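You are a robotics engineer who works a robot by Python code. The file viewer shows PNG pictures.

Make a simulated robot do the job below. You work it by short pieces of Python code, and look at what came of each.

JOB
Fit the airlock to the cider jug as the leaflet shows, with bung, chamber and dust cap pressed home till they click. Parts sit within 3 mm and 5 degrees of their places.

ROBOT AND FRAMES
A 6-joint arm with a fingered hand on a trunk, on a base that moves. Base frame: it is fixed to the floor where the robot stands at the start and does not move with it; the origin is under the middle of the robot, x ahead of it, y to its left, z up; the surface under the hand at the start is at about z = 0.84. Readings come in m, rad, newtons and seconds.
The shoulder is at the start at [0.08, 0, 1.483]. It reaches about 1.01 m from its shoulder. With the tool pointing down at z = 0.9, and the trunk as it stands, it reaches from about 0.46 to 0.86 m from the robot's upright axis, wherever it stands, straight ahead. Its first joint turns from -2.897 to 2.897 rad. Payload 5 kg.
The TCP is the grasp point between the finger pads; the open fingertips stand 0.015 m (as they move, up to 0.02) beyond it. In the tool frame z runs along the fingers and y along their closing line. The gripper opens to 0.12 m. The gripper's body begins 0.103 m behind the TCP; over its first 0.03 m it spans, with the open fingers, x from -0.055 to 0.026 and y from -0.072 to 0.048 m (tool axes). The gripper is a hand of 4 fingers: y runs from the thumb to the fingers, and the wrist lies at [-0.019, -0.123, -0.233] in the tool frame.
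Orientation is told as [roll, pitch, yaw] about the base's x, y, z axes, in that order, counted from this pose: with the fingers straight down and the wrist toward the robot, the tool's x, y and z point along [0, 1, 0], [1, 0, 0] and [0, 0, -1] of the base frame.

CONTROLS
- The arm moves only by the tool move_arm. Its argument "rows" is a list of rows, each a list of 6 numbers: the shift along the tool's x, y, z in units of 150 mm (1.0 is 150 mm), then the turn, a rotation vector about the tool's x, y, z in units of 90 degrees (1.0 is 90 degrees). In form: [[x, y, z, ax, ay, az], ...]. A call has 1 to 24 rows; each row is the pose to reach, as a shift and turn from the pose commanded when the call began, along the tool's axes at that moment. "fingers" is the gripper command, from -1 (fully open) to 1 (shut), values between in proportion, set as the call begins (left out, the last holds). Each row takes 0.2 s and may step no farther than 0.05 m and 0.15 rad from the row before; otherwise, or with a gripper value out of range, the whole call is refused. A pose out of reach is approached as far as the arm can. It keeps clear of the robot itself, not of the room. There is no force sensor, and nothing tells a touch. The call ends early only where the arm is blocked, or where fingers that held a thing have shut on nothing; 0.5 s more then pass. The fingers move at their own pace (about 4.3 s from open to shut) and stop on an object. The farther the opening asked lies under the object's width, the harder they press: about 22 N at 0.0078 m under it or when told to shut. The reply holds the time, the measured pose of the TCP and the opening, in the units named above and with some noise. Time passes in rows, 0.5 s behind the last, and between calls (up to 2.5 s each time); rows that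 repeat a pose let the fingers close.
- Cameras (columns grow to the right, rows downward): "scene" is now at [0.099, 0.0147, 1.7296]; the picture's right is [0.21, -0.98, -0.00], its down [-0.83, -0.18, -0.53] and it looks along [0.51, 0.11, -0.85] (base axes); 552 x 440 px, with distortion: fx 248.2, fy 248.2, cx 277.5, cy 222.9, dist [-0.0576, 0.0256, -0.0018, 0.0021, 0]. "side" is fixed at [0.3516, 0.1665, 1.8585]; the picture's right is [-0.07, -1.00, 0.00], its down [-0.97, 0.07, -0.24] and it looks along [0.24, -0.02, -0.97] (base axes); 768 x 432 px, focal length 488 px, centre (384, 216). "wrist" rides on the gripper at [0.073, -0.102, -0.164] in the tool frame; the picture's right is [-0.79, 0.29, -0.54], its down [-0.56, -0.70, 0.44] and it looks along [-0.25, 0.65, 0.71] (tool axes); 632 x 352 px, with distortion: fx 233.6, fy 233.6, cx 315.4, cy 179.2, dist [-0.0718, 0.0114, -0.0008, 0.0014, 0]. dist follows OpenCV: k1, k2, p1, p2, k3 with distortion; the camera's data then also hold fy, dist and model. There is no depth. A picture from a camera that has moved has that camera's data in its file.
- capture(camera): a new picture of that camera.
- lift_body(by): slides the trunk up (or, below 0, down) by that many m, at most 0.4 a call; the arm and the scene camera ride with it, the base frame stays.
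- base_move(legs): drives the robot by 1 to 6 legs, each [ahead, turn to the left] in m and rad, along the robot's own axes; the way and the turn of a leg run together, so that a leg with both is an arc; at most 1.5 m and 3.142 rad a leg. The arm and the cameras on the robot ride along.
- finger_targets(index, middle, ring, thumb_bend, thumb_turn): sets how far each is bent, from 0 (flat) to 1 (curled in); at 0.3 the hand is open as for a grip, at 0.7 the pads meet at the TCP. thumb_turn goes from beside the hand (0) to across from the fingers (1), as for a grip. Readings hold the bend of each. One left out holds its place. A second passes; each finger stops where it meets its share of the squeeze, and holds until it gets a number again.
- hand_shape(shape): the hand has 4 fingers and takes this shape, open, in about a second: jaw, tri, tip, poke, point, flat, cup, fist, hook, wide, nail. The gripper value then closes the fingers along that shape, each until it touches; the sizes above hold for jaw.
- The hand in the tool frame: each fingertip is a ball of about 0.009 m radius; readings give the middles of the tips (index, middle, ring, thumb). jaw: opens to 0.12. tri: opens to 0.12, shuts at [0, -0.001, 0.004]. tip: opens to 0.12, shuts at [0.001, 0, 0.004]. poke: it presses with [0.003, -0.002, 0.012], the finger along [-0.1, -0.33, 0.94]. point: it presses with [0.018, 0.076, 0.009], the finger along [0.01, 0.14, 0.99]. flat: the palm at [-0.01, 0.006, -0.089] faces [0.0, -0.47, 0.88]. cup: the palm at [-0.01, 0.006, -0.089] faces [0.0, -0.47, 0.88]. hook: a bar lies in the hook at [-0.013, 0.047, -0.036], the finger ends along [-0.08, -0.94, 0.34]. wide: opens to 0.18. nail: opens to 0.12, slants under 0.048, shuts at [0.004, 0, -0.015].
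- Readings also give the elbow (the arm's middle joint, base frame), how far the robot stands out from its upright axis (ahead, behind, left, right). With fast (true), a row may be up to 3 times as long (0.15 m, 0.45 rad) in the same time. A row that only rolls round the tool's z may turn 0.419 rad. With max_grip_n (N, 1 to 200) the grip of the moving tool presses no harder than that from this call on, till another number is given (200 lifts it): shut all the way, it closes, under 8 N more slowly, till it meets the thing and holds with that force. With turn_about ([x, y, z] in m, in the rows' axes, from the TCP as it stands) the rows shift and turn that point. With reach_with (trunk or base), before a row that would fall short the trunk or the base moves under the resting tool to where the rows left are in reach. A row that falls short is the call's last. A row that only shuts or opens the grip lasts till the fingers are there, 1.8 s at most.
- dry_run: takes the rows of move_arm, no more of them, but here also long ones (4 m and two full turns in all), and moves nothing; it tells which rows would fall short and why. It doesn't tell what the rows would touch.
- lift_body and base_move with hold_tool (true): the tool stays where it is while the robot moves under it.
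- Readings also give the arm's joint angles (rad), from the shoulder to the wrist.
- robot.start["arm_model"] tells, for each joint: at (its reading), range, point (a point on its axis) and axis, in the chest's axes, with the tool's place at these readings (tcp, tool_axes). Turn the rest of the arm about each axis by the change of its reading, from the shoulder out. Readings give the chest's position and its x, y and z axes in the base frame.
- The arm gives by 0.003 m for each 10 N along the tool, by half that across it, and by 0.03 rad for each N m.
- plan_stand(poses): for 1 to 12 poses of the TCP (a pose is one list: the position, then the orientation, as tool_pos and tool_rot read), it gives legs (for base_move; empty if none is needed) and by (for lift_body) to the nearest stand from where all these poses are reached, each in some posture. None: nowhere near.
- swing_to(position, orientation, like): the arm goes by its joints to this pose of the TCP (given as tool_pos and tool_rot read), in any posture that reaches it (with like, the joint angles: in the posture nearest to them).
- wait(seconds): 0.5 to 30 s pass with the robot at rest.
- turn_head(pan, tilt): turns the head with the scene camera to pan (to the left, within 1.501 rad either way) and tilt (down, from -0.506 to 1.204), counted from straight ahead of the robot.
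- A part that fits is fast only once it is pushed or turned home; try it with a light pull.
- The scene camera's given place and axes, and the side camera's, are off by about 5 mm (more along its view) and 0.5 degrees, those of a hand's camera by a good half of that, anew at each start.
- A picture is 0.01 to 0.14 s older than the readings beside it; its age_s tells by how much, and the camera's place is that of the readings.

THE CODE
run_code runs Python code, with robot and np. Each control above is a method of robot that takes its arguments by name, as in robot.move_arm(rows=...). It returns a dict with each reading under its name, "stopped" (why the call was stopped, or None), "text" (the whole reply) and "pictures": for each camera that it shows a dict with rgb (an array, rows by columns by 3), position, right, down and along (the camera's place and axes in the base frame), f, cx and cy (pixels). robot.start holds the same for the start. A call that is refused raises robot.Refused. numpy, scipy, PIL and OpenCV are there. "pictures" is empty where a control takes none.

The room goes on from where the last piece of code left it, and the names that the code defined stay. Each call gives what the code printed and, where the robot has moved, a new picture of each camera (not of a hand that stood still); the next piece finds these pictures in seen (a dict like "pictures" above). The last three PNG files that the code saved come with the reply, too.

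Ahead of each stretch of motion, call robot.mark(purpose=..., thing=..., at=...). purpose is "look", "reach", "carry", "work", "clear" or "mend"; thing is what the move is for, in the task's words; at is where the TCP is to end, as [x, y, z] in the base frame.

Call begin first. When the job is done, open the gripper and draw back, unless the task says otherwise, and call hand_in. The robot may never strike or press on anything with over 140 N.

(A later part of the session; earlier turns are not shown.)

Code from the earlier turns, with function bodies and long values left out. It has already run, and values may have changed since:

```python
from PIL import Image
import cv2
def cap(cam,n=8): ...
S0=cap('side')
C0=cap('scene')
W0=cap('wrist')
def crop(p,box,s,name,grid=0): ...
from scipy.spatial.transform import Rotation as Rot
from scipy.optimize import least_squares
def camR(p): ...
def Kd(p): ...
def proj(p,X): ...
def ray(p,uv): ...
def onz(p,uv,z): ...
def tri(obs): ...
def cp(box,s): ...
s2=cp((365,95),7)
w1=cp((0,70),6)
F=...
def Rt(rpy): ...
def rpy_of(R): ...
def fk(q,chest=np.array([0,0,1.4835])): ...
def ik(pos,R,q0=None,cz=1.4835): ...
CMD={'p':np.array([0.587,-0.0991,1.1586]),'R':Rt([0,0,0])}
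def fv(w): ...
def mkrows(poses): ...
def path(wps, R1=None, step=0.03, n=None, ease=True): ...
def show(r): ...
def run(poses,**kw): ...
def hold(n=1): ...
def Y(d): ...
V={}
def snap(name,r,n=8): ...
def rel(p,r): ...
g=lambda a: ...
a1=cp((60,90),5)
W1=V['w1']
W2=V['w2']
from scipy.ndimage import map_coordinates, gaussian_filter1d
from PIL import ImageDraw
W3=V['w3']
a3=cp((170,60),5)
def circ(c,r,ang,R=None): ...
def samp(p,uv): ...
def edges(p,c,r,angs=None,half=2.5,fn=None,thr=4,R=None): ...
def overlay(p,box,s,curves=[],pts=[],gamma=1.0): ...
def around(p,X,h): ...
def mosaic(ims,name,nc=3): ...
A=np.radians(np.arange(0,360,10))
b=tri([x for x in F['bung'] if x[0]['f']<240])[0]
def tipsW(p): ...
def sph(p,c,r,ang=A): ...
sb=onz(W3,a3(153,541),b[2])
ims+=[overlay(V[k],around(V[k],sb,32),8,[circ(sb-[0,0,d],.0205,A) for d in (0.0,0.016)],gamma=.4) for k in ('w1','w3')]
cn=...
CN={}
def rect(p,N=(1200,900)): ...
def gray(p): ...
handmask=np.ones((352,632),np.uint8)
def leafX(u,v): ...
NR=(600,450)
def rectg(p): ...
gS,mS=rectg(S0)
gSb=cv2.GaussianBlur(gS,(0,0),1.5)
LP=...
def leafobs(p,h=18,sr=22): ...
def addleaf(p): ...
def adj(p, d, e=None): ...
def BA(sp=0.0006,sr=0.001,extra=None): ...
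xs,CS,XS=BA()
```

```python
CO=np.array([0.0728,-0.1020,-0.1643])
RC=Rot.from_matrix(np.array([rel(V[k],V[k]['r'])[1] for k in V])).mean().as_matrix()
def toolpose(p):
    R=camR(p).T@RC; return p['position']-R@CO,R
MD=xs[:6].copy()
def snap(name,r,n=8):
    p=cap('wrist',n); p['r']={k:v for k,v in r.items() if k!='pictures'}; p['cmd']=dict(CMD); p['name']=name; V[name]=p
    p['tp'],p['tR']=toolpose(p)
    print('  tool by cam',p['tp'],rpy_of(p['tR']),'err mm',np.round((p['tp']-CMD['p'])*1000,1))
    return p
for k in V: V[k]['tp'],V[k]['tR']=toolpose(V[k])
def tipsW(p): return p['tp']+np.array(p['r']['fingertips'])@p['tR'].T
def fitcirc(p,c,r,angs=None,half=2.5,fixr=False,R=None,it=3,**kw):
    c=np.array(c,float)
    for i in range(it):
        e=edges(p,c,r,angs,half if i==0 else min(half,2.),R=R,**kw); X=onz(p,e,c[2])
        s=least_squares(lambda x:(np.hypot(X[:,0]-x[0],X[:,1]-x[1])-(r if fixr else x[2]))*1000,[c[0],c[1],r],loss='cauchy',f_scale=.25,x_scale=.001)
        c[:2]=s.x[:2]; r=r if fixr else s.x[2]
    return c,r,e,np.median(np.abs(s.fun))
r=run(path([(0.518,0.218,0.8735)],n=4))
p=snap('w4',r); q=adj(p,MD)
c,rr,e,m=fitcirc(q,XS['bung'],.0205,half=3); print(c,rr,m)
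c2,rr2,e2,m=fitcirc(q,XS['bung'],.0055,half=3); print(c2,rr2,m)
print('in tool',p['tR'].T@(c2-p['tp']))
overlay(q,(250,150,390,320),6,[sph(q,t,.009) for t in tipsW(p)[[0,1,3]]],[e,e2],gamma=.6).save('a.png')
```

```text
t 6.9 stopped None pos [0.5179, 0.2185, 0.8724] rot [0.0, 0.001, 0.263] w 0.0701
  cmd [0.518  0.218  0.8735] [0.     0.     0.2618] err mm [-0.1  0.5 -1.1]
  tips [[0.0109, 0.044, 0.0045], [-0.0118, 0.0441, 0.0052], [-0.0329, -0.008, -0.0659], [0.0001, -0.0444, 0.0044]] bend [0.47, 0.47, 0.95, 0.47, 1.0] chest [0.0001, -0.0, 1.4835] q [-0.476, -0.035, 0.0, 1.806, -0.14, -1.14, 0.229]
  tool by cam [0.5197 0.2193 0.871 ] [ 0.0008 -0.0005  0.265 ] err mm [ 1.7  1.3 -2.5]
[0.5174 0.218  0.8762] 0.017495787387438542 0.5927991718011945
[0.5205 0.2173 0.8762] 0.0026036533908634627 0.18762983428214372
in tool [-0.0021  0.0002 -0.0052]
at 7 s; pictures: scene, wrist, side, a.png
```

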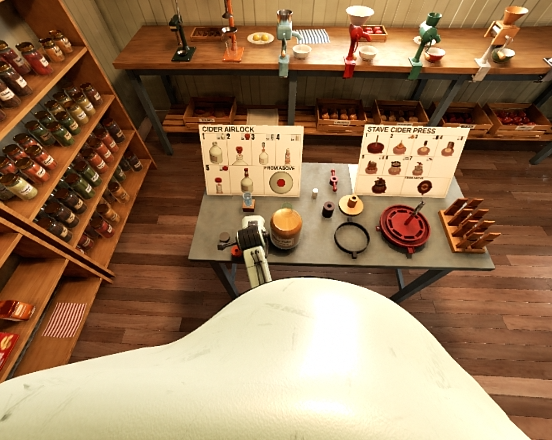

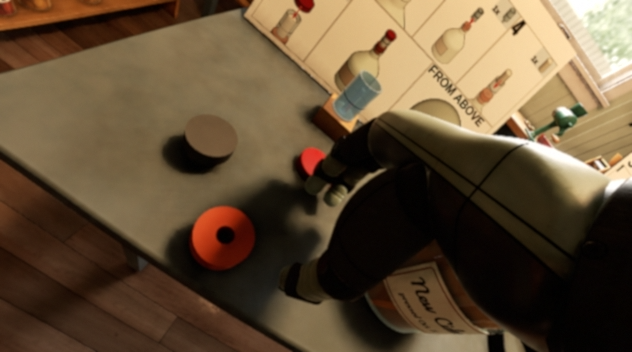

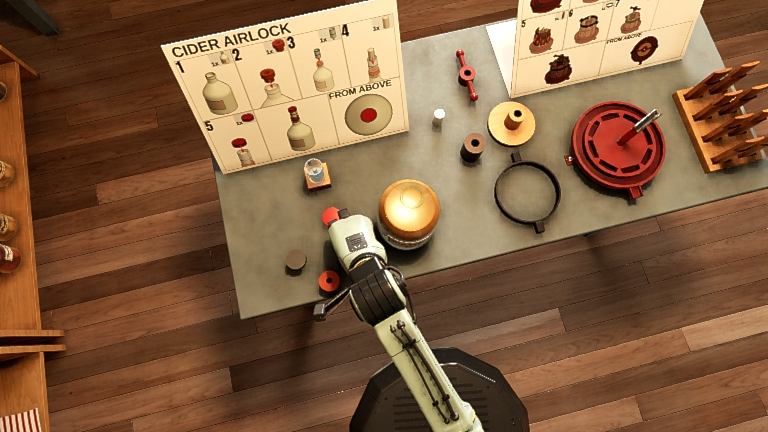

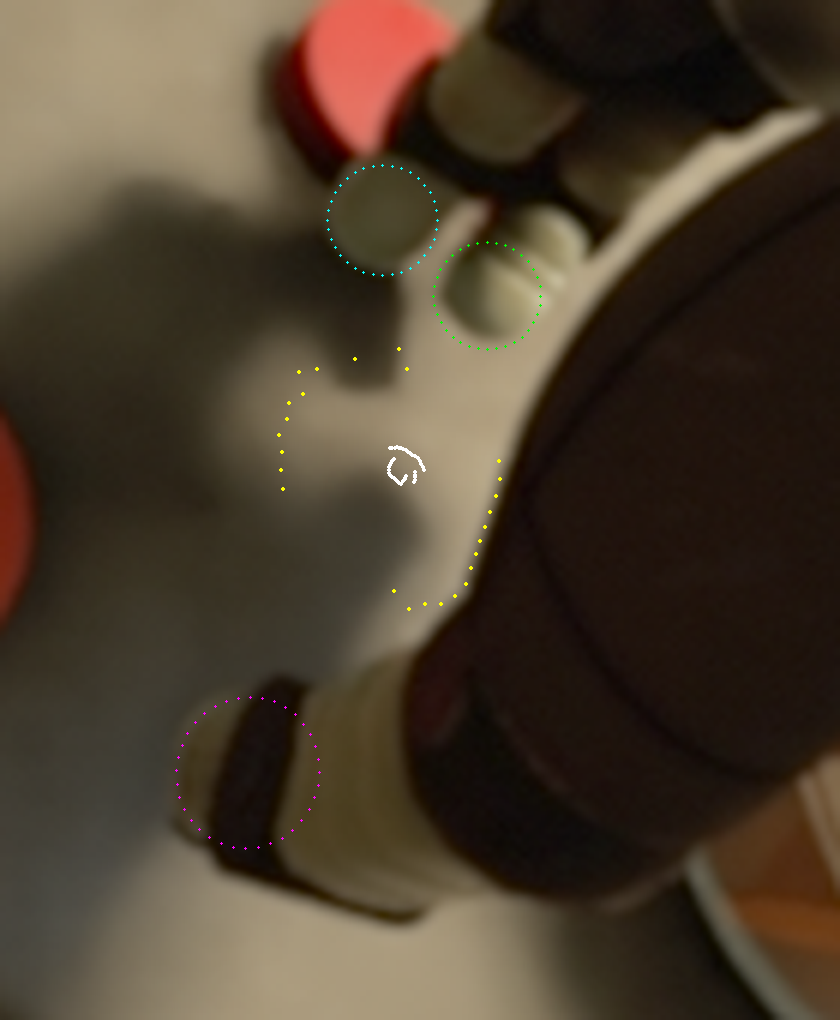

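```python
S1=cap('side');C1=cap('scene'); p=snap('w4',r); q=adj(p,MD)
SA=adj(S1,xs[6:12])
c0=onz(q,[226,235],XS['bung'][2]); print(c0, onz(SA,[329.5,281],XS['bung'][2]))
c,rr,e,m=fitcirc(q,c0,.0205,half=3); print(c,rr,m)
c2,rr2,e2,m=fitcirc(q,c0,.0055,half=3); print(c2,rr2,m)
c3,rr3,e3,m=fitcirc(SA,c0,.0205,half=2); print(c3,rr3,m)
print(fitcirc(CS['S'],XS['bung'],.0205,half=2)[:2], fitcirc(CS['w3'],XS['bung'],.0205,half=2)[:2])
print('in tool',p['tR'].T@(c2-p['tp']))
mosaic([overlay(q,around(q,c,50),6,[circ(c-[0,0,.016],rr,A)],[e,e2],gamma=.5),overlay(SA,around(SA,c,50),6,[],[e3])],'a.png')
d=np.abs(S1['f32']-S0['f32']).mean(2); Image.fromarray(np.clip(d*4,0,255).astype(np.uint8)).save('b.png')
print(r['text'])
```

```text
tool by cam [0.5197 0.2193 0.871 ] [ 0.0008 -0.0005  0.265 ] err mm [ 1.7  1.3 -2.5]
[0.4623 0.2653 0.8762] [0.4616 0.2635 0.8762]
[0.4621 0.2655 0.8762] 0.02043580365908663 0.06929382903318043
[0.4621 0.2654 0.8762] 0.0059823434282805146 0.00357071538437375
[0.4619 0.264  0.8762] 0.020719651496308056 0.20458252042431652
(array([0.5192, 0.2183, 0.8762]), np.float64(0.02071284208418646)) (array([0.5189, 0.2188, 0.8762]), np.float64(0.02047193006369034))
in tool [ 0.0596 -0.0436 -0.0052]
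clock: 6.9
tool_pos: [0.5179, 0.2185, 0.8724]
tool_rot: [0.0, 0.001, 0.263]
gripper_width: 0.0701
shape: tri
bend: [0.47, 0.47, 0.95, 0.47, 1.0]
fingertips: [[0.0109, 0.044, 0.0045], [-0.0118, 0.0441, 0.0052], [-0.0329, -0.008, -0.0659], [0.0001, -0.0444, 0.0044]]
joint angles: [-0.476, -0.035, 0.0, 1.806, -0.14, -1.14, 0.229]
elbow: [0.1017, 0.009, 1.0734]
joints allow a turn about the tool's z of: [1.745, -2.443]
trunk travel left (down, up): [-0.762, 0.078]
robot x, y, heading: [-0.001, -0.0009, -0.002]
stands out: [0.605, 0.296, 0.338, 0.338]
chest position: [0.0001, -0.0, 1.4835]
chest axes: [[1.0, 0.0, -0.0001], [0.0, 1.0, -0.0001], [0.0001, 0.0001, 1.0]]
head pan, tilt: [0.211, 1.018]
at 7 s; pictures: a.png, b.png
```

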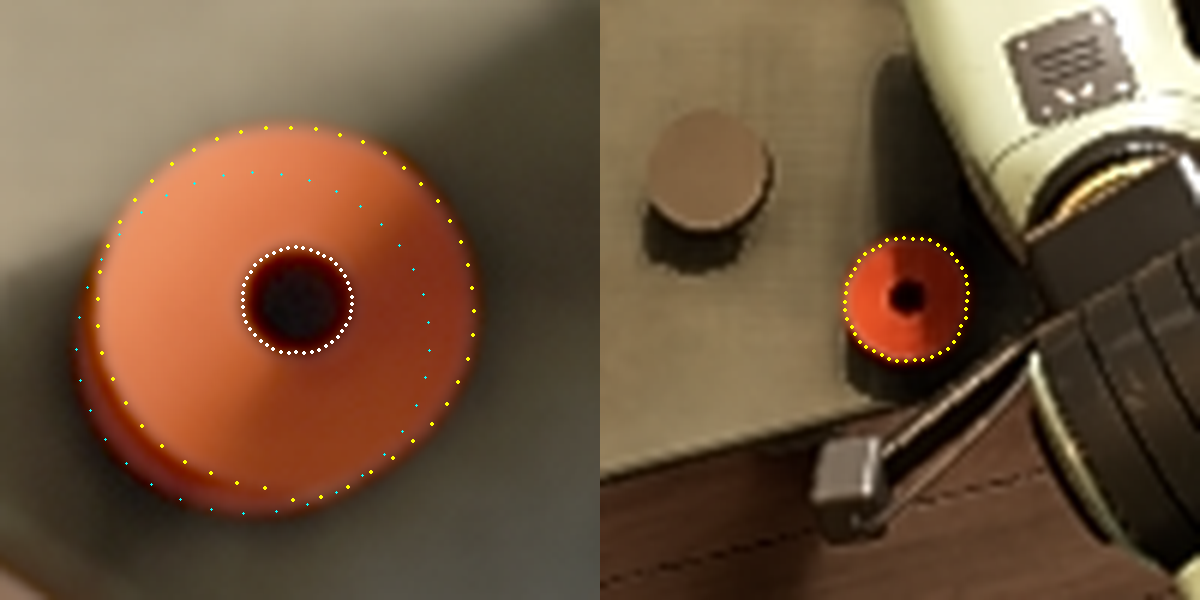

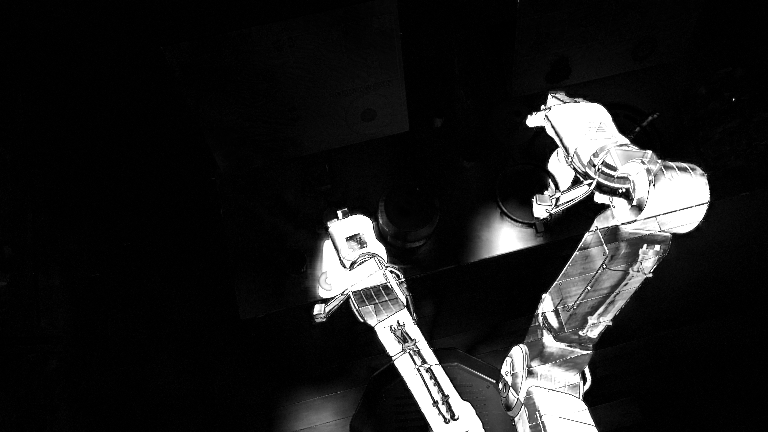

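```python
robot.mark(purpose='mend',thing='bung',at=[0.462,0.265,0.872])
r=run(path([(0.512,0.222,0.915),(0.4615,0.265,0.925),(0.4615,0.265,0.888)],n=7))
p=snap('w5',r); q=adj(p,MD)
B=np.array([0.4621,0.2654,0.8762])
c,rr,e,m=fitcirc(q,B,.0205,half=3); print(c,rr,m)
c2,rr2,e2,m=fitcirc(q,B,.006,half=3); print(c2,rr2,m)
print('in tool',p['tR'].T@(c2-p['tp']))
overlay(q,(250,150,390,320),6,[sph(q,t,.009) for t in tipsW(p)[[0,1,3]]],[e,e2],gamma=.6).save('a.png')
```

```text
t 8.7 stopped None pos [0.4601, 0.2673, 0.8872] rot [-0.002, 0.001, 0.263] w 0.0701
  cmd [0.4615 0.265  0.888 ] [0.     0.     0.2618] err mm [-1.4  2.3 -0.8]
  tips [[0.0109, 0.044, 0.0045], [-0.0118, 0.0441, 0.0052], [-0.0329, -0.008, -0.0659], [0.0001, -0.0444, 0.0044]] bend [0.47, 0.47, 0.95, 0.47, 1.0] chest [0.0002, -0.0, 1.4835] q [-0.681, -0.087, 0.0, 1.904, -0.264, -1.223, 0.429]
  tool by cam [0.461  0.2675 0.8837] [ 0.0017 -0.0014  0.266 ] err mm [-0.5  2.5 -4.3]
[0.4592 0.2655 0.8762] 0.022344045828944326 0.45692011032123087
[0.4647 0.2621 0.8762] 0.00733608044189897 0.3533644548571629
in tool [-0.0062  0.0021  0.0075]
at 9 s; pictures: scene, wrist, side, a.png
```

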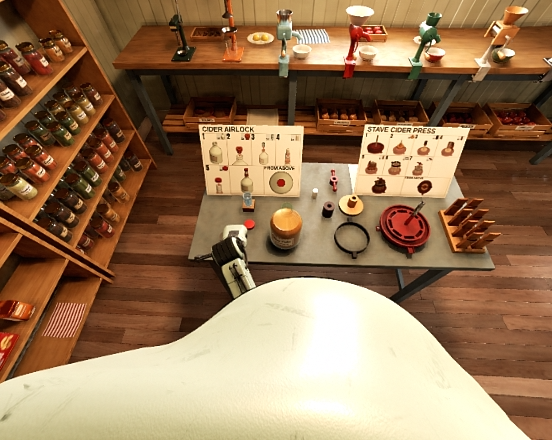

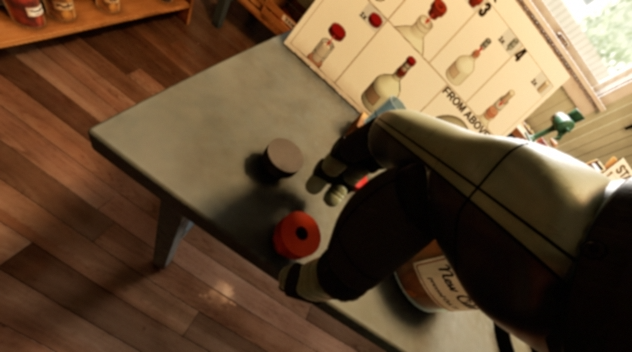

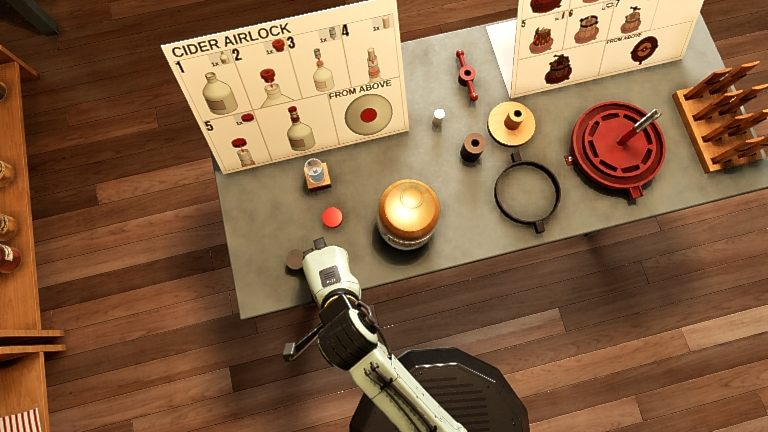

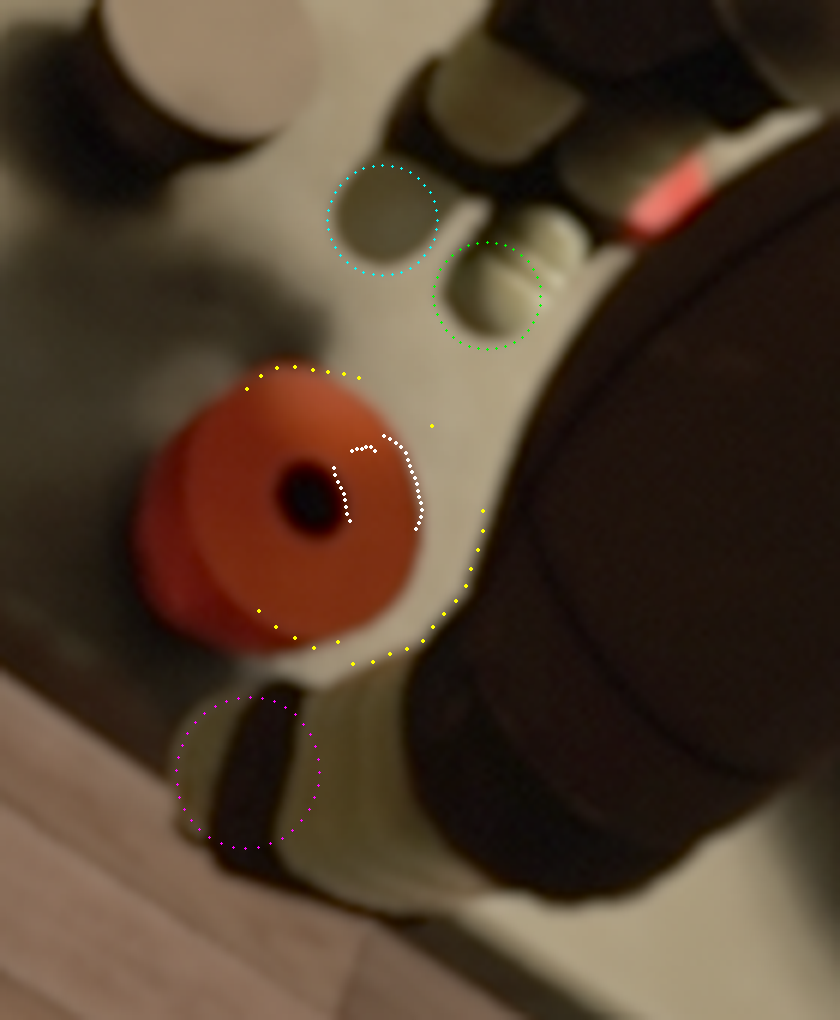

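```python
old=V['w5']; p=snap('w5',r); q=adj(p,MD); print(p['age_s'],np.abs(old['f32']-p['f32']).mean())
for k in ('w3','w4','w5'):
    o=leafobs(V[k]); qq=adj(V[k],MD); print(k,len(o),np.mean([proj(qq,XS[j])[0]-uv for j,uv in o.items() if j in XS],0), fitcirc(qq,onz(CS['w3'],a3(156,539),.8762),.0205,half=3)[:2])
c0=onz(q,[301.8,233.2],B[2])
c,rr,e,m=fitcirc(q,c0,.0205,half=3); print(c,rr,m)
c2,rr2,e2,m=fitcirc(q,c0,.006,half=3); print(c2,rr2,m)
print('in tool',p['tR'].T@(c2-p['tp']))
overlay(q,(250,150,390,320),6,[circ(c2-[0,0,.016],.0205,A)],[e,e2],gamma=.5).save('a.png')
print('table edge',onz(SA,[[241,319],[400,282]],0.845))
```

```text
tool by cam [0.461  0.2675 0.8837] [ 0.0017 -0.0014  0.266 ] err mm [-0.5  2.5 -4.3]
0.044 3.1605548163598005
w3 11 [0.1787 0.2518] (array([0.5102, 0.3298, 0.8762]), np.float64(0.020490406804511505))
w4 12 [ 1.5038 -0.2   ] (array([0.5098, 0.3302, 0.8762]), np.float64(0.020255460483463016))
w5 13 [ 2.6464 -0.8896] (array([0.5063, 0.3311, 0.8762]), np.float64(0.020181422726632207))
[0.455  0.2703 0.8762] 0.01972097456047435 0.1333681983999753
[0.4553 0.27   0.8762] 0.005814414845612218 0.08882456946682649
in tool [ 0.004  -0.0048  0.0075]
table edge [[0.4013 0.4496 0.845 ]
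 [0.4523 0.1211 0.845 ]]
at 9 s; pictures: a.png
```

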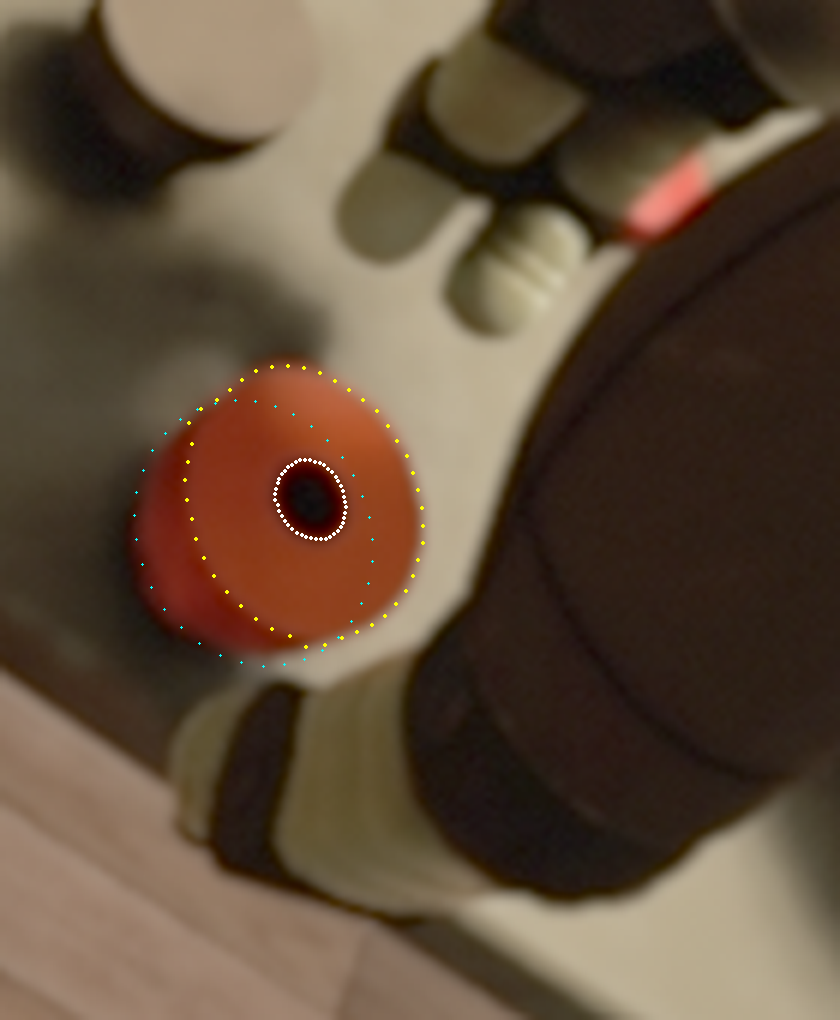

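```python
def setobs(key,p,uv): F[key]=[x for x in F.get(key,[]) if x[0]['name']!=p['name']]+[(p,np.array(uv))]
def circobs(key,p,q,c0,r,**kw):
    c,rr,e,m=fitcirc(q,c0,r,**kw); setobs(key,p,proj(q,c)[0]); print(key,p['name'],c,round(rr,5),round(m,3),len(e)); return c,rr,e
for k in ('w4','w5'): addleaf(V[k])
for k in ('w1','w2','w3','w4','w5'):
    circobs('solid',V[k],adj(V[k],MD),[0.509,0.3302,0.8762],.0205,half=3.5,thr=2)
circobs('solid',S0,CS['S'],[0.510,0.3302,0.8762],.0205,half=2)
for k in ('w1','w2','w3'): circobs('bung',V[k],adj(V[k],MD),XS['bung'],.006,half=2)
circobs('bungB',V['w4'],adj(V['w4'],MD),B,.006,half=2)
setobs('bungB',S0,proj(SA,c3)[0])
mosaic([overlay(V['w5'],(70,110,130,170),8,gamma=.7),overlay(V['w3'],(0,130,60,190),8,gamma=.7),overlay(S0,(211,289,271,349),8),overlay(V['w5'],(260,10,320,70),8,gamma=.7),overlay(V['w3'],(210,15,270,75),8,gamma=.7),overlay(V['w4'],(300,70,360,130),8,gamma=.7)],'a.png')
xs2,CS2,XS2=BA(sp=0.002,sr=0.003)
for k in V:
    tp,tR=toolpose(adj(CS2[k],-xs2[:6])); fp,fR,_=fk(V[k]['r']['joint angles'])
    print(k,'BA',tp,'given',V[k]['tp'],'read',V[k]['r']['tool_pos'],'fk',fp); print('    ',rpy_of(tR),rpy_of(V[k]['tR']),V[k]['r']['tool_rot'],rpy_of(fR))
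print(fitcirc(CS2['w5'],c2+[.002,-.001,0],.006,half=4)[:2])
```

```text
w4 12
w5 13
solid w1 [0.5104 0.329  0.8762] 0.0206 0.155 45
solid w2 [0.5102 0.3291 0.8762] 0.02071 0.228 45
solid w3 [0.5102 0.3298 0.8762] 0.02049 0.107 45
solid w4 [0.5098 0.3302 0.8762] 0.02025 0.081 45
solid w5 [0.5063 0.3311 0.8762] 0.02019 0.123 45
solid S [0.5105 0.3295 0.8762] 0.02029 0.205 45
bung w1 [0.5193 0.2177 0.8762] 0.0054 0.01 45
bung w2 [0.5189 0.2175 0.8762] 0.0054 0.121 45
bung w3 [0.5189 0.2184 0.8762] 0.00576 0.096 45
bungB w4 [0.4621 0.2654 0.8762] 0.00598 0.007 45
rms 0.6772894255303482 mount [ 0.0001  0.0001  0.0025 -0.0013 -0.0022  0.0007] sd [0.0018 0.0018 0.0033 0.0031 0.0028 0.0027]
S [ 0.0009  0.     -0.0027  0.0031 -0.0041 -0.0011] C [-0.0024 -0.     -0.0058 -0.0014  0.0091 -0.0036]
w0 [-0.0001  0.0003  0.0006 -0.0001 -0.0024 -0.0015]
w1 [-0.0002 -0.0001  0.0006 -0.001   0.0006 -0.0002]
w2 [-0.0003 -0.0005  0.0006 -0.0004  0.0013  0.0004]
w3 [-0.0006 -0.      0.0005  0.0007  0.0014 -0.    ]
w4 [ 0.0001  0.0007 -0.0007  0.0002 -0.      0.0009]
w5 [ 0.0011 -0.0002 -0.001  -0.0001 -0.0021  0.0009]
bung [0.5197 0.2183 0.8731] [0.003  0.0022 0.0037]
cap [0.5979 0.2539 0.8552] [0.0033 0.0024 0.0038]
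solid [0.5108 0.3305 0.8729] [0.0031 0.0024 0.0037]
chamtop [0.6872 0.2806 0.9264] [0.0034 0.0024 0.0035]
blockFR [0.668  0.2521 0.8704] [0.0034 0.0024 0.0038]
blockFL [0.6599 0.2992 0.8706] [0.0034 0.0025 0.0037]
blockBR [0.7158 0.2598 0.8715] [0.0036 0.0025 0.0038]
blockFRb [0.6691 0.2532 0.843 ] [0.0035 0.0025 0.004 ]
float [0.8038 0.0081 0.887 ] [0.0041 0.0026 0.0042]
spacer [ 0.7262 -0.0583  0.8985] [0.0038 0.0027 0.0043]
plate [ 0.7866 -0.1567  0.8997] [0.0046 0.0032 0.0056]
nut [ 0.9075 -0.0681  0.8676] [0.0049 0.003  0.005 ]
leafR [0.7858 0.0728 0.8462] [0.004  0.0026 0.0042]
leaf2L [ 0.8453 -0.1613  0.8526] [0.005  0.0034 0.0059]
mouth [0.5799 0.0966 1.042 ] [0.003  0.0021 0.0034]
bungB [0.4621 0.2646 0.8737] [0.003  0.0022 0.0043]
w0 BA [ 0.5875 -0.0989  1.1575] given [ 0.5872 -0.0983  1.1579] read [0.5877, -0.099, 1.1579] fk [ 0.5874 -0.0993  1.1591]
     [-0.0002 -0.0013 -0.0002] [0.0004 0.0005 0.0019] [-0.001, 0.0, 0.002] [-0.0002 -0.0015  0.0005]
w1 BA [0.5781 0.029  1.1239] given [0.5776 0.0286 1.1244] read [0.5761, 0.0302, 1.1253] fk [0.577  0.0291 1.1253]
     [-0.0056  0.0025  0.1389] [-0.0065  0.0029  0.1383] [-0.007, 0.003, 0.138] [-0.0075  0.0031  0.1373]
w2 BA [0.5566 0.1335 1.0941] given [0.556  0.1328 1.0946] read [0.5553, 0.1336, 1.0948] fk [0.5552 0.1338 1.0953]
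     [-0.0031  0.0002  0.2253] [-0.0038 -0.0003  0.2242] [-0.003, -0.002, 0.225] [-0.0037 -0.0024  0.2231]
w3 BA [0.5172 0.2194 0.9269] given [0.5174 0.2189 0.9278] read [0.5171, 0.219, 0.9275] fk [0.5168 0.2192 0.9286]
     [-0.0004  0.0002  0.2658] [-0.0011 -0.0011  0.2656] [0.0, 0.001, 0.265] [-0.0005 -0.0008  0.2649]
w4 BA [0.5189 0.2187 0.8712] given [0.5197 0.2193 0.871 ] read [0.5179, 0.2185, 0.8724] fk [0.5182 0.2182 0.872 ]
     [ 0.0002 -0.0001  0.2655] [ 0.0008 -0.0005  0.265 ] [0.0, 0.001, 0.263] [-0.0003  0.0001  0.2639]
w5 BA [0.4612 0.2667 0.8854] given [0.461  0.2675 0.8837] read [0.4601, 0.2673, 0.8872] fk [0.4601 0.2663 0.8872]
     [-0.0004 -0.0025  0.2657] [ 0.0017 -0.0014  0.266 ] [-0.002, 0.001, 0.263] [-0.0022 -0.0026  0.2654]
(array([0.4563, 0.2687, 0.8762]), np.float64(0.005855744381216127))
at 9 s; pictures: a.png
```

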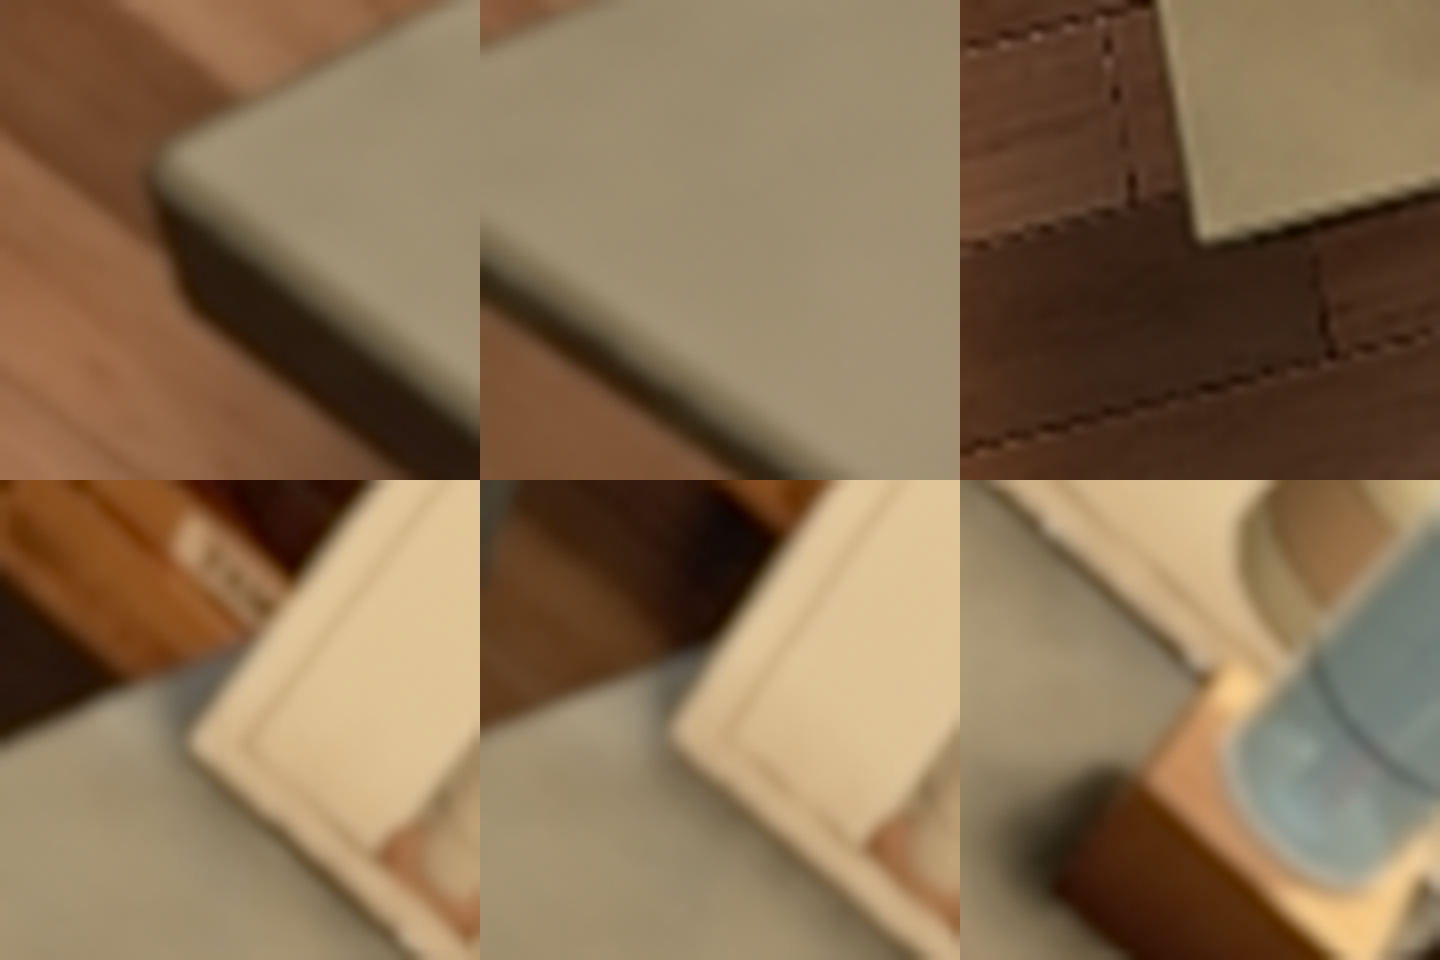

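```python
def setpose(p,tp,tR):
    p['position']=np.array(tp)+tR@CO; p['right'],p['down'],p['along']=RC@tR.T
for k in V: V[k]['gp'],V[k]['gR']=V[k]['tp'].copy(),V[k]['tR'].copy()
import io,contextlib
for mode in ('given','read','fk'):
    for k,p in V.items():
        if mode=='given': setpose(p,p['gp'],p['gR'])
        elif mode=='read': setpose(p,p['r']['tool_pos'],Rt(p['r']['tool_rot']))
        else: setpose(p,*fk(p['r']['joint angles'])[:2])
    bu=io.StringIO()
    with contextlib.redirect_stdout(bu): x_,C_,X_=BA(sp=0.001,sr=0.002)
    print(mode); print('\n'.join(bu.getvalue().split('\n')[:11])); print(X_['bungB'],X_['blockFRb'])
    print(fitcirc(C_['w5'],onz(C_['w5'],[301.8,233.2],X_['bung'][2]),.006,half=3)[:2])
# edge bias test
for gm in (1,2.2):
    for k,key in (('w1','bung'),('w2','bung'),('w3','bung'),('w4','bungB'),('w5',None)):
        q=dict(C_[k]); q['f32']=255*(q['f32']/255)**gm
        c0=X_[key].copy() if key else onz(q,[301.8,233.2],X_['bung'][2]); c0=onz(q,proj(q,c0)[0],X_['bung'][2])
        print(gm,k,fitcirc(q,c0,.0205,thr=1)[:2],fitcirc(q,c0,.006,thr=1)[:2])
```

```text
given
rms 0.686990479628511 mount [ 0.     -0.      0.0031 -0.0021 -0.0033  0.0002] sd [0.0018 0.0018 0.0032 0.003  0.0022 0.0022]
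S [ 0.0007 -0.     -0.0031  0.0024 -0.0042 -0.0016] C [-0.0024 -0.0001 -0.0061 -0.0019  0.0089 -0.0038]
w0 [ 0.0002  0.0002  0.0003  0.0003 -0.0018 -0.0014]
w1 [-0.0001 -0.0002  0.0002 -0.0006  0.0008 -0.0002]
w2 [-0.0004 -0.0004  0.0003 -0.0004  0.0011  0.0003]
w3 [-0.0006 -0.0001  0.0005  0.0007  0.0015  0.    ]
w4 [-0.      0.0006 -0.0004  0.0001 -0.0002  0.0007]
w5 [ 0.0008 -0.0002 -0.0006 -0.0006 -0.0023  0.0006]
bung [0.5205 0.2185 0.8727] [0.0028 0.002  0.0032]
cap [0.5989 0.2541 0.8549] [0.0029 0.0022 0.0034]
solid [0.5117 0.3308 0.8726] [0.0028 0.0021 0.0032]
[0.4629 0.2648 0.8734] [0.6702 0.2533 0.8428]
(array([0.4591, 0.2683, 0.8727]), np.float64(0.005960985747744019))
read
rms 0.6888948533923326 mount [ 0.0003  0.0004  0.0027 -0.0016 -0.0021  0.0007] sd [0.0018 0.0018 0.0032 0.003  0.0022 0.0022]
S [ 0.0005  0.0001 -0.0027  0.0036 -0.0047 -0.0015] C [-0.0026 -0.0001 -0.0061 -0.0011  0.009  -0.0037]
w0 [-0.0004  0.0001 -0.0006  0.0003 -0.0009 -0.0021]
w1 [ 0.0008  0.0001  0.0012 -0.0002  0.0001 -0.0004]
w2 [-0.0001 -0.0002  0.0004  0.0011  0.0002  0.0001]
w3 [-0.0005 -0.0002 -0.0008 -0.     -0.0005  0.0005]
w4 [-0.     -0.0002  0.     -0.0006  0.0003  0.0015]
w5 [ 0.0004  0.0005 -0.0001 -0.001   0.0004  0.0005]
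bung [0.5189 0.2181 0.8742] [0.0028 0.002  0.0032]
cap [0.5972 0.2537 0.8558] [0.0029 0.0022 0.0034]
solid [0.5102 0.3303 0.8739] [0.0028 0.0021 0.0032]
[0.4615 0.2644 0.8746] [0.6684 0.2529 0.8438]
(array([0.4577, 0.2677, 0.8742]), np.float64(0.005983504972458377))
fk
rms 0.6792934659502808 mount [ 0.0002  0.0005  0.0028 -0.0014 -0.0011  0.0016] sd [0.0018 0.0018 0.0032 0.003  0.0022 0.0022]
S [ 0.0007  0.0001 -0.0038  0.0035 -0.0047 -0.0007] C [-0.0024 -0.     -0.007  -0.0013  0.0088 -0.0031]
w0 [-0.0005  0.0001 -0.0001  0.0005 -0.0011 -0.0005]
w1 [ 0.0004 -0.      0.0001 -0.0013  0.0002 -0.0003]
w2 [0.0003 0.0001 0.0004 0.0002 0.0003 0.001 ]
w3 [-0.0003  0.0003 -0.      0.0006  0.      0.0006]
w4 [ 0.0001 -0.0002 -0.0005 -0.0007 -0.0003  0.0006]
w5 [ 0.     -0.0001  0.0003  0.0004  0.0006 -0.0008]
bung [0.5189 0.2179 0.8742] [0.0028 0.002  0.0032]
cap [0.5972 0.2535 0.8559] [0.0029 0.0022 0.0034]
solid [0.51   0.33   0.8739] [0.0028 0.0021 0.0032]
[0.4613 0.2641 0.8748] [0.6684 0.2527 0.8439]
(array([0.4575, 0.2674, 0.8742]), np.float64(0.0059699502868057665))
1 w1 (array([0.5187, 0.2178, 0.8742]), np.float64(0.021036779772500583)) (array([0.519 , 0.218 , 0.8742]), np.float64(0.005424415148366601))
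1 w2 (array([0.5185, 0.2178, 0.8742]), np.float64(0.02090170338640634)) (array([0.5187, 0.2177, 0.8742]), np.float64(0.005422392649522283))
1 w3 (array([0.5188, 0.2184, 0.8742]), np.float64(0.020610274459229944)) (array([0.5188, 0.2178, 0.8742]), np.float64(0.00580349711057577))
1 w4 (array([0.4616, 0.2642, 0.8742]), np.float64(0.020777573621558926)) (array([0.4615, 0.2641, 0.8742]), np.float64(0.006079397463522408))
1 w5 (array([0.4572, 0.2676, 0.8742]), np.float64(0.020250736272374788)) (array([0.4575, 0.2674, 0.8742]), np.float64(0.005969950286805682))
2.2 w1 (array([0.5189, 0.2179, 0.8742]), np.float64(0.020474283193374822)) (array([0.5192, 0.2179, 0.8742]), np.float64(0.006205310271667891))
2.2 w2 (array([0.5187, 0.2179, 0.8742]), np.float64(0.02035231041530317)) (array([0.5187, 0.2177, 0.8742]), np.float64(0.006373203412259858))
2.2 w3 (array([0.519 , 0.2178, 0.8742]), np.float64(0.020532812366105102)) (array([0.5189, 0.2178, 0.8742]), np.float64(0.006563701632815621))
2.2 w4 (array([0.4614, 0.2642, 0.8742]), np.float64(0.02038401784835365)) (array([0.4615, 0.2641, 0.8742]), np.float64(0.006517143910570796))
2.2 w5 (array([0.4575, 0.2672, 0.8742]), np.float64(0.020386838964920155)) (array([0.4575, 0.2674, 0.8742]), np.float64(0.006628035129174429))
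at 9 s; pictures: none, as the robot has not moved
```

```python
def bestpose(rr):
    fp,fR,_=fk(rr['joint angles'],np.array([0,0,rr['chest position'][2]]))
    return .5*(fp+np.array(rr['tool_pos'])),Rot.from_matrix(np.array([fR,Rt(rr['tool_rot'])])).mean().as_matrix()
for k,p in V.items():
    p['tp'],p['tR']=bestpose(p['r']); setpose(p,p['tp'],p['tR'])
def samp(p,uv):
    im=255*(np.clip(p['f32'],0,255)/255)**2.2
    return np.stack([map_coordinates(im[:,:,k],[uv[...,1]-.5,uv[...,0]-.5],order=3,mode='nearest') for k in range(3)],-1)
edges.__defaults__=(None,2.5,None,0.7,None)
def snap(name,r,n=8):
    p=cap('wrist',n); p['r']={k:v for k,v in r.items() if k!='pictures'}; p['cmd']=dict(CMD); p['name']=name; V[name]=p
    p['gp'],p['gR']=toolpose(p); p['tp'],p['tR']=bestpose(r); setpose(p,p['tp'],p['tR'])
    print('  tool best',p['tp'],rpy_of(p['tR']),'given',p['gp'],rpy_of(p['gR']))
    return p
with contextlib.redirect_stdout(io.StringIO()): xs,CS,XS=BA(sp=0.0006,sr=0.001)
MD=xs[:6].copy(); print(MD,XS['bung'],XS['mouth'])
robot.mark(purpose='reach',thing='bung',at=[0.4575,0.267,0.870])
ps=path([(0.458,0.2665,0.8705)],n=2)
r=run(ps+[ps[-1]]*6,fingers=1)
p=snap('w6',r); q=adj(p,MD)
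B=np.array([0.4575,0.2673,XS['bung'][2]])
c2,rr2,e2,m=fitcirc(q,B,.0065,half=4); print(c2,rr2,m)
c,rr,e,m=fitcirc(q,c2,.0204,half=2); print(c,rr,m)
print('in tool',p['tR'].T@(c2-p['tp']))
overlay(q,(260,160,380,300),7,[sph(q,t,.009) for t in tipsW(p)[[0,1,3]]]+[circ(c2-[0,0,.016],.0204,A)],[e,e2],gamma=.5).save('a.png')
```

```text
[ 0.0002  0.0005  0.0029 -0.0014 -0.0021  0.0011] [0.5189 0.2179 0.8743] [0.5797 0.0965 1.0417]
t 10.7 stopped None pos [0.4567, 0.2673, 0.869] rot [0.0, -0.001, 0.263] w 0.0316
  cmd [0.458  0.2665 0.8705] [0.     0.     0.2618] err mm [-1.3  0.8 -1.5]
  tips [[0.012, 0.0239, 0.0057], [-0.0108, 0.0229, 0.0039], [-0.033, -0.0072, -0.0699], [0.0001, -0.0272, 0.003]] bend [0.6, 0.61, 0.97, 0.58, 1.0] chest [0.0001, -0.0, 1.4835] q [-0.684, -0.098, 0.0, 1.864, -0.271, -1.176, 0.449]
  tool best [0.4569 0.2663 0.8694] [-0.0006 -0.0012  0.263 ] given [0.4577 0.2655 0.8681] [ 0.0005 -0.0016  0.2648]
[0.4559 0.2671 0.8743] 0.00673647722013313 0.08473037605764064
[0.4562 0.2689 0.8743] 0.01944136127768848 0.6894711299882221
in tool [ 0.0011 -0.0007 -0.0049]
at 11 s; pictures: scene, wrist, side, a.png
```

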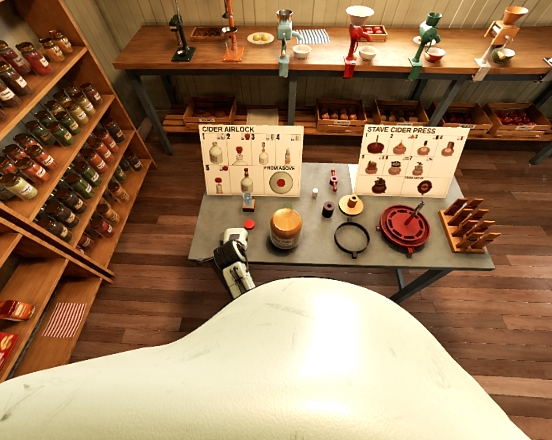

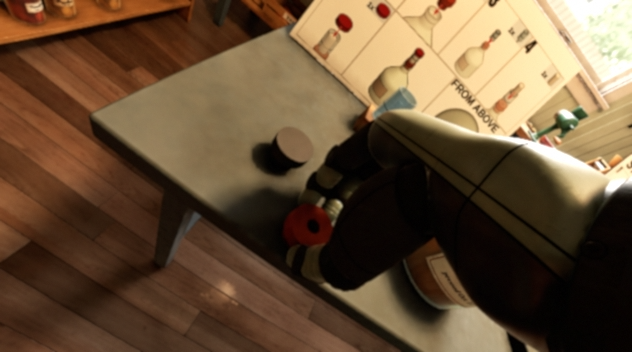

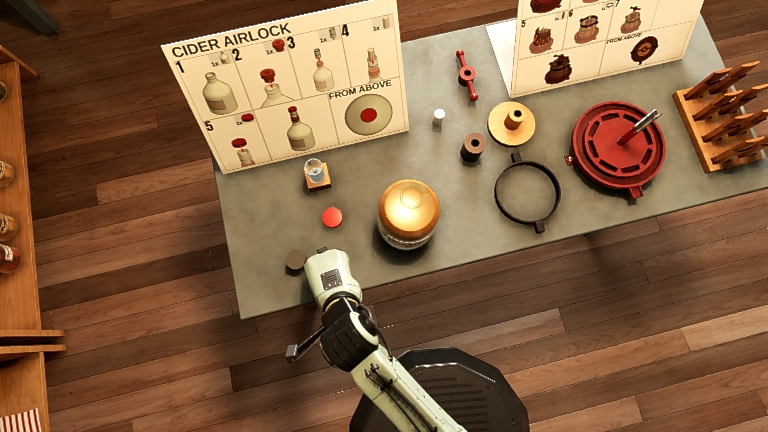

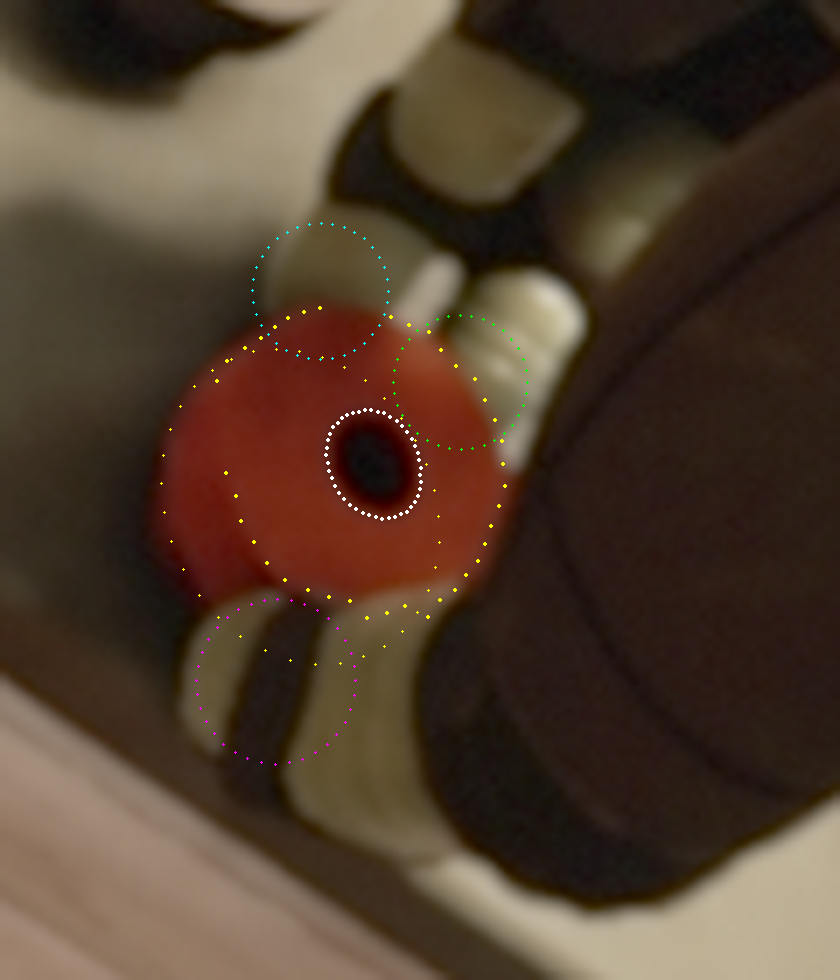

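```python
def multicirc(views,c,r,half=2.5,it=3,verbose=True,**kw):
    c=np.array(c,float)
    for i in range(it):
        E=[edges(q,c,r,an,half if i==0 else min(half,2),**kw) for q,an in views]
        def f(x):
            o=[]
            for (q,_),e in zip(views,E):
                X=onz(q,e,x[2]); d=np.linalg.norm(x[:3]-q['position'])
                o.append((np.hypot(X[:,0]-x[0],X[:,1]-x[1])-x[3])*q['f']/d)
            return o
        s=least_squares(lambda x:np.concatenate(f(x)),np.r_[c,r],loss='cauchy',f_scale=.3,x_scale=.001); c,r=s.x[:3],s.x[3]
    if verbose: print(c,round(r,5),[(len(o),round(float(np.median(np.abs(o))),2)) for o in f(s.x)])
    return c,r,E
L0=tri([(CS['w0'],w1(640,750)),(CS['w1'],a1(742,697)),(CS['S'],s2(318,780))])[0]; print(L0)
vs=[(CS['w0'],np.arange(120,340,5)),(CS['w1'],np.arange(40,270,5)),(CS['w2'],np.arange(30,150,5)),(CS['S'],np.arange(60,300,8))]
Lc,Lr,E=multicirc(vs,L0,.046,half=4)
M=np.r_[Lc[:2],1.0417]
mosaic([overlay(q,around(q,Lc,65),5,[circ(M,.0215,A),circ(M,.0165,A)],[e]) for (q,_),e in zip(vs,E)],'a.png',2)
def enh(q,box,s,curves=[],k=4,sig=4):
    f=q['f32']; b=cv2.GaussianBlur(f,(0,0),sig); g=np.clip(128+(f-b)*k+0.4*(b-128),0,255)
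    qq=dict(q); qq['rgb']=g.astype(np.uint8); return overlay(qq,box,s,curves)
mosaic([enh(q,around(q,M,35),9,cv) for cv in ([],[circ(M,.0215,A),circ(M,.0165,A)]) for q in (CS['w0'],CS['w1'])],'b.png',2)
```

```text
[0.5768 0.0966 0.975 ]
[0.5797 0.0957 0.9694] 0.04774 [(44, 0.2), (46, 0.08), (24, 0.18), (30, 0.25)]
at 11 s; pictures: a.png, b.png
```

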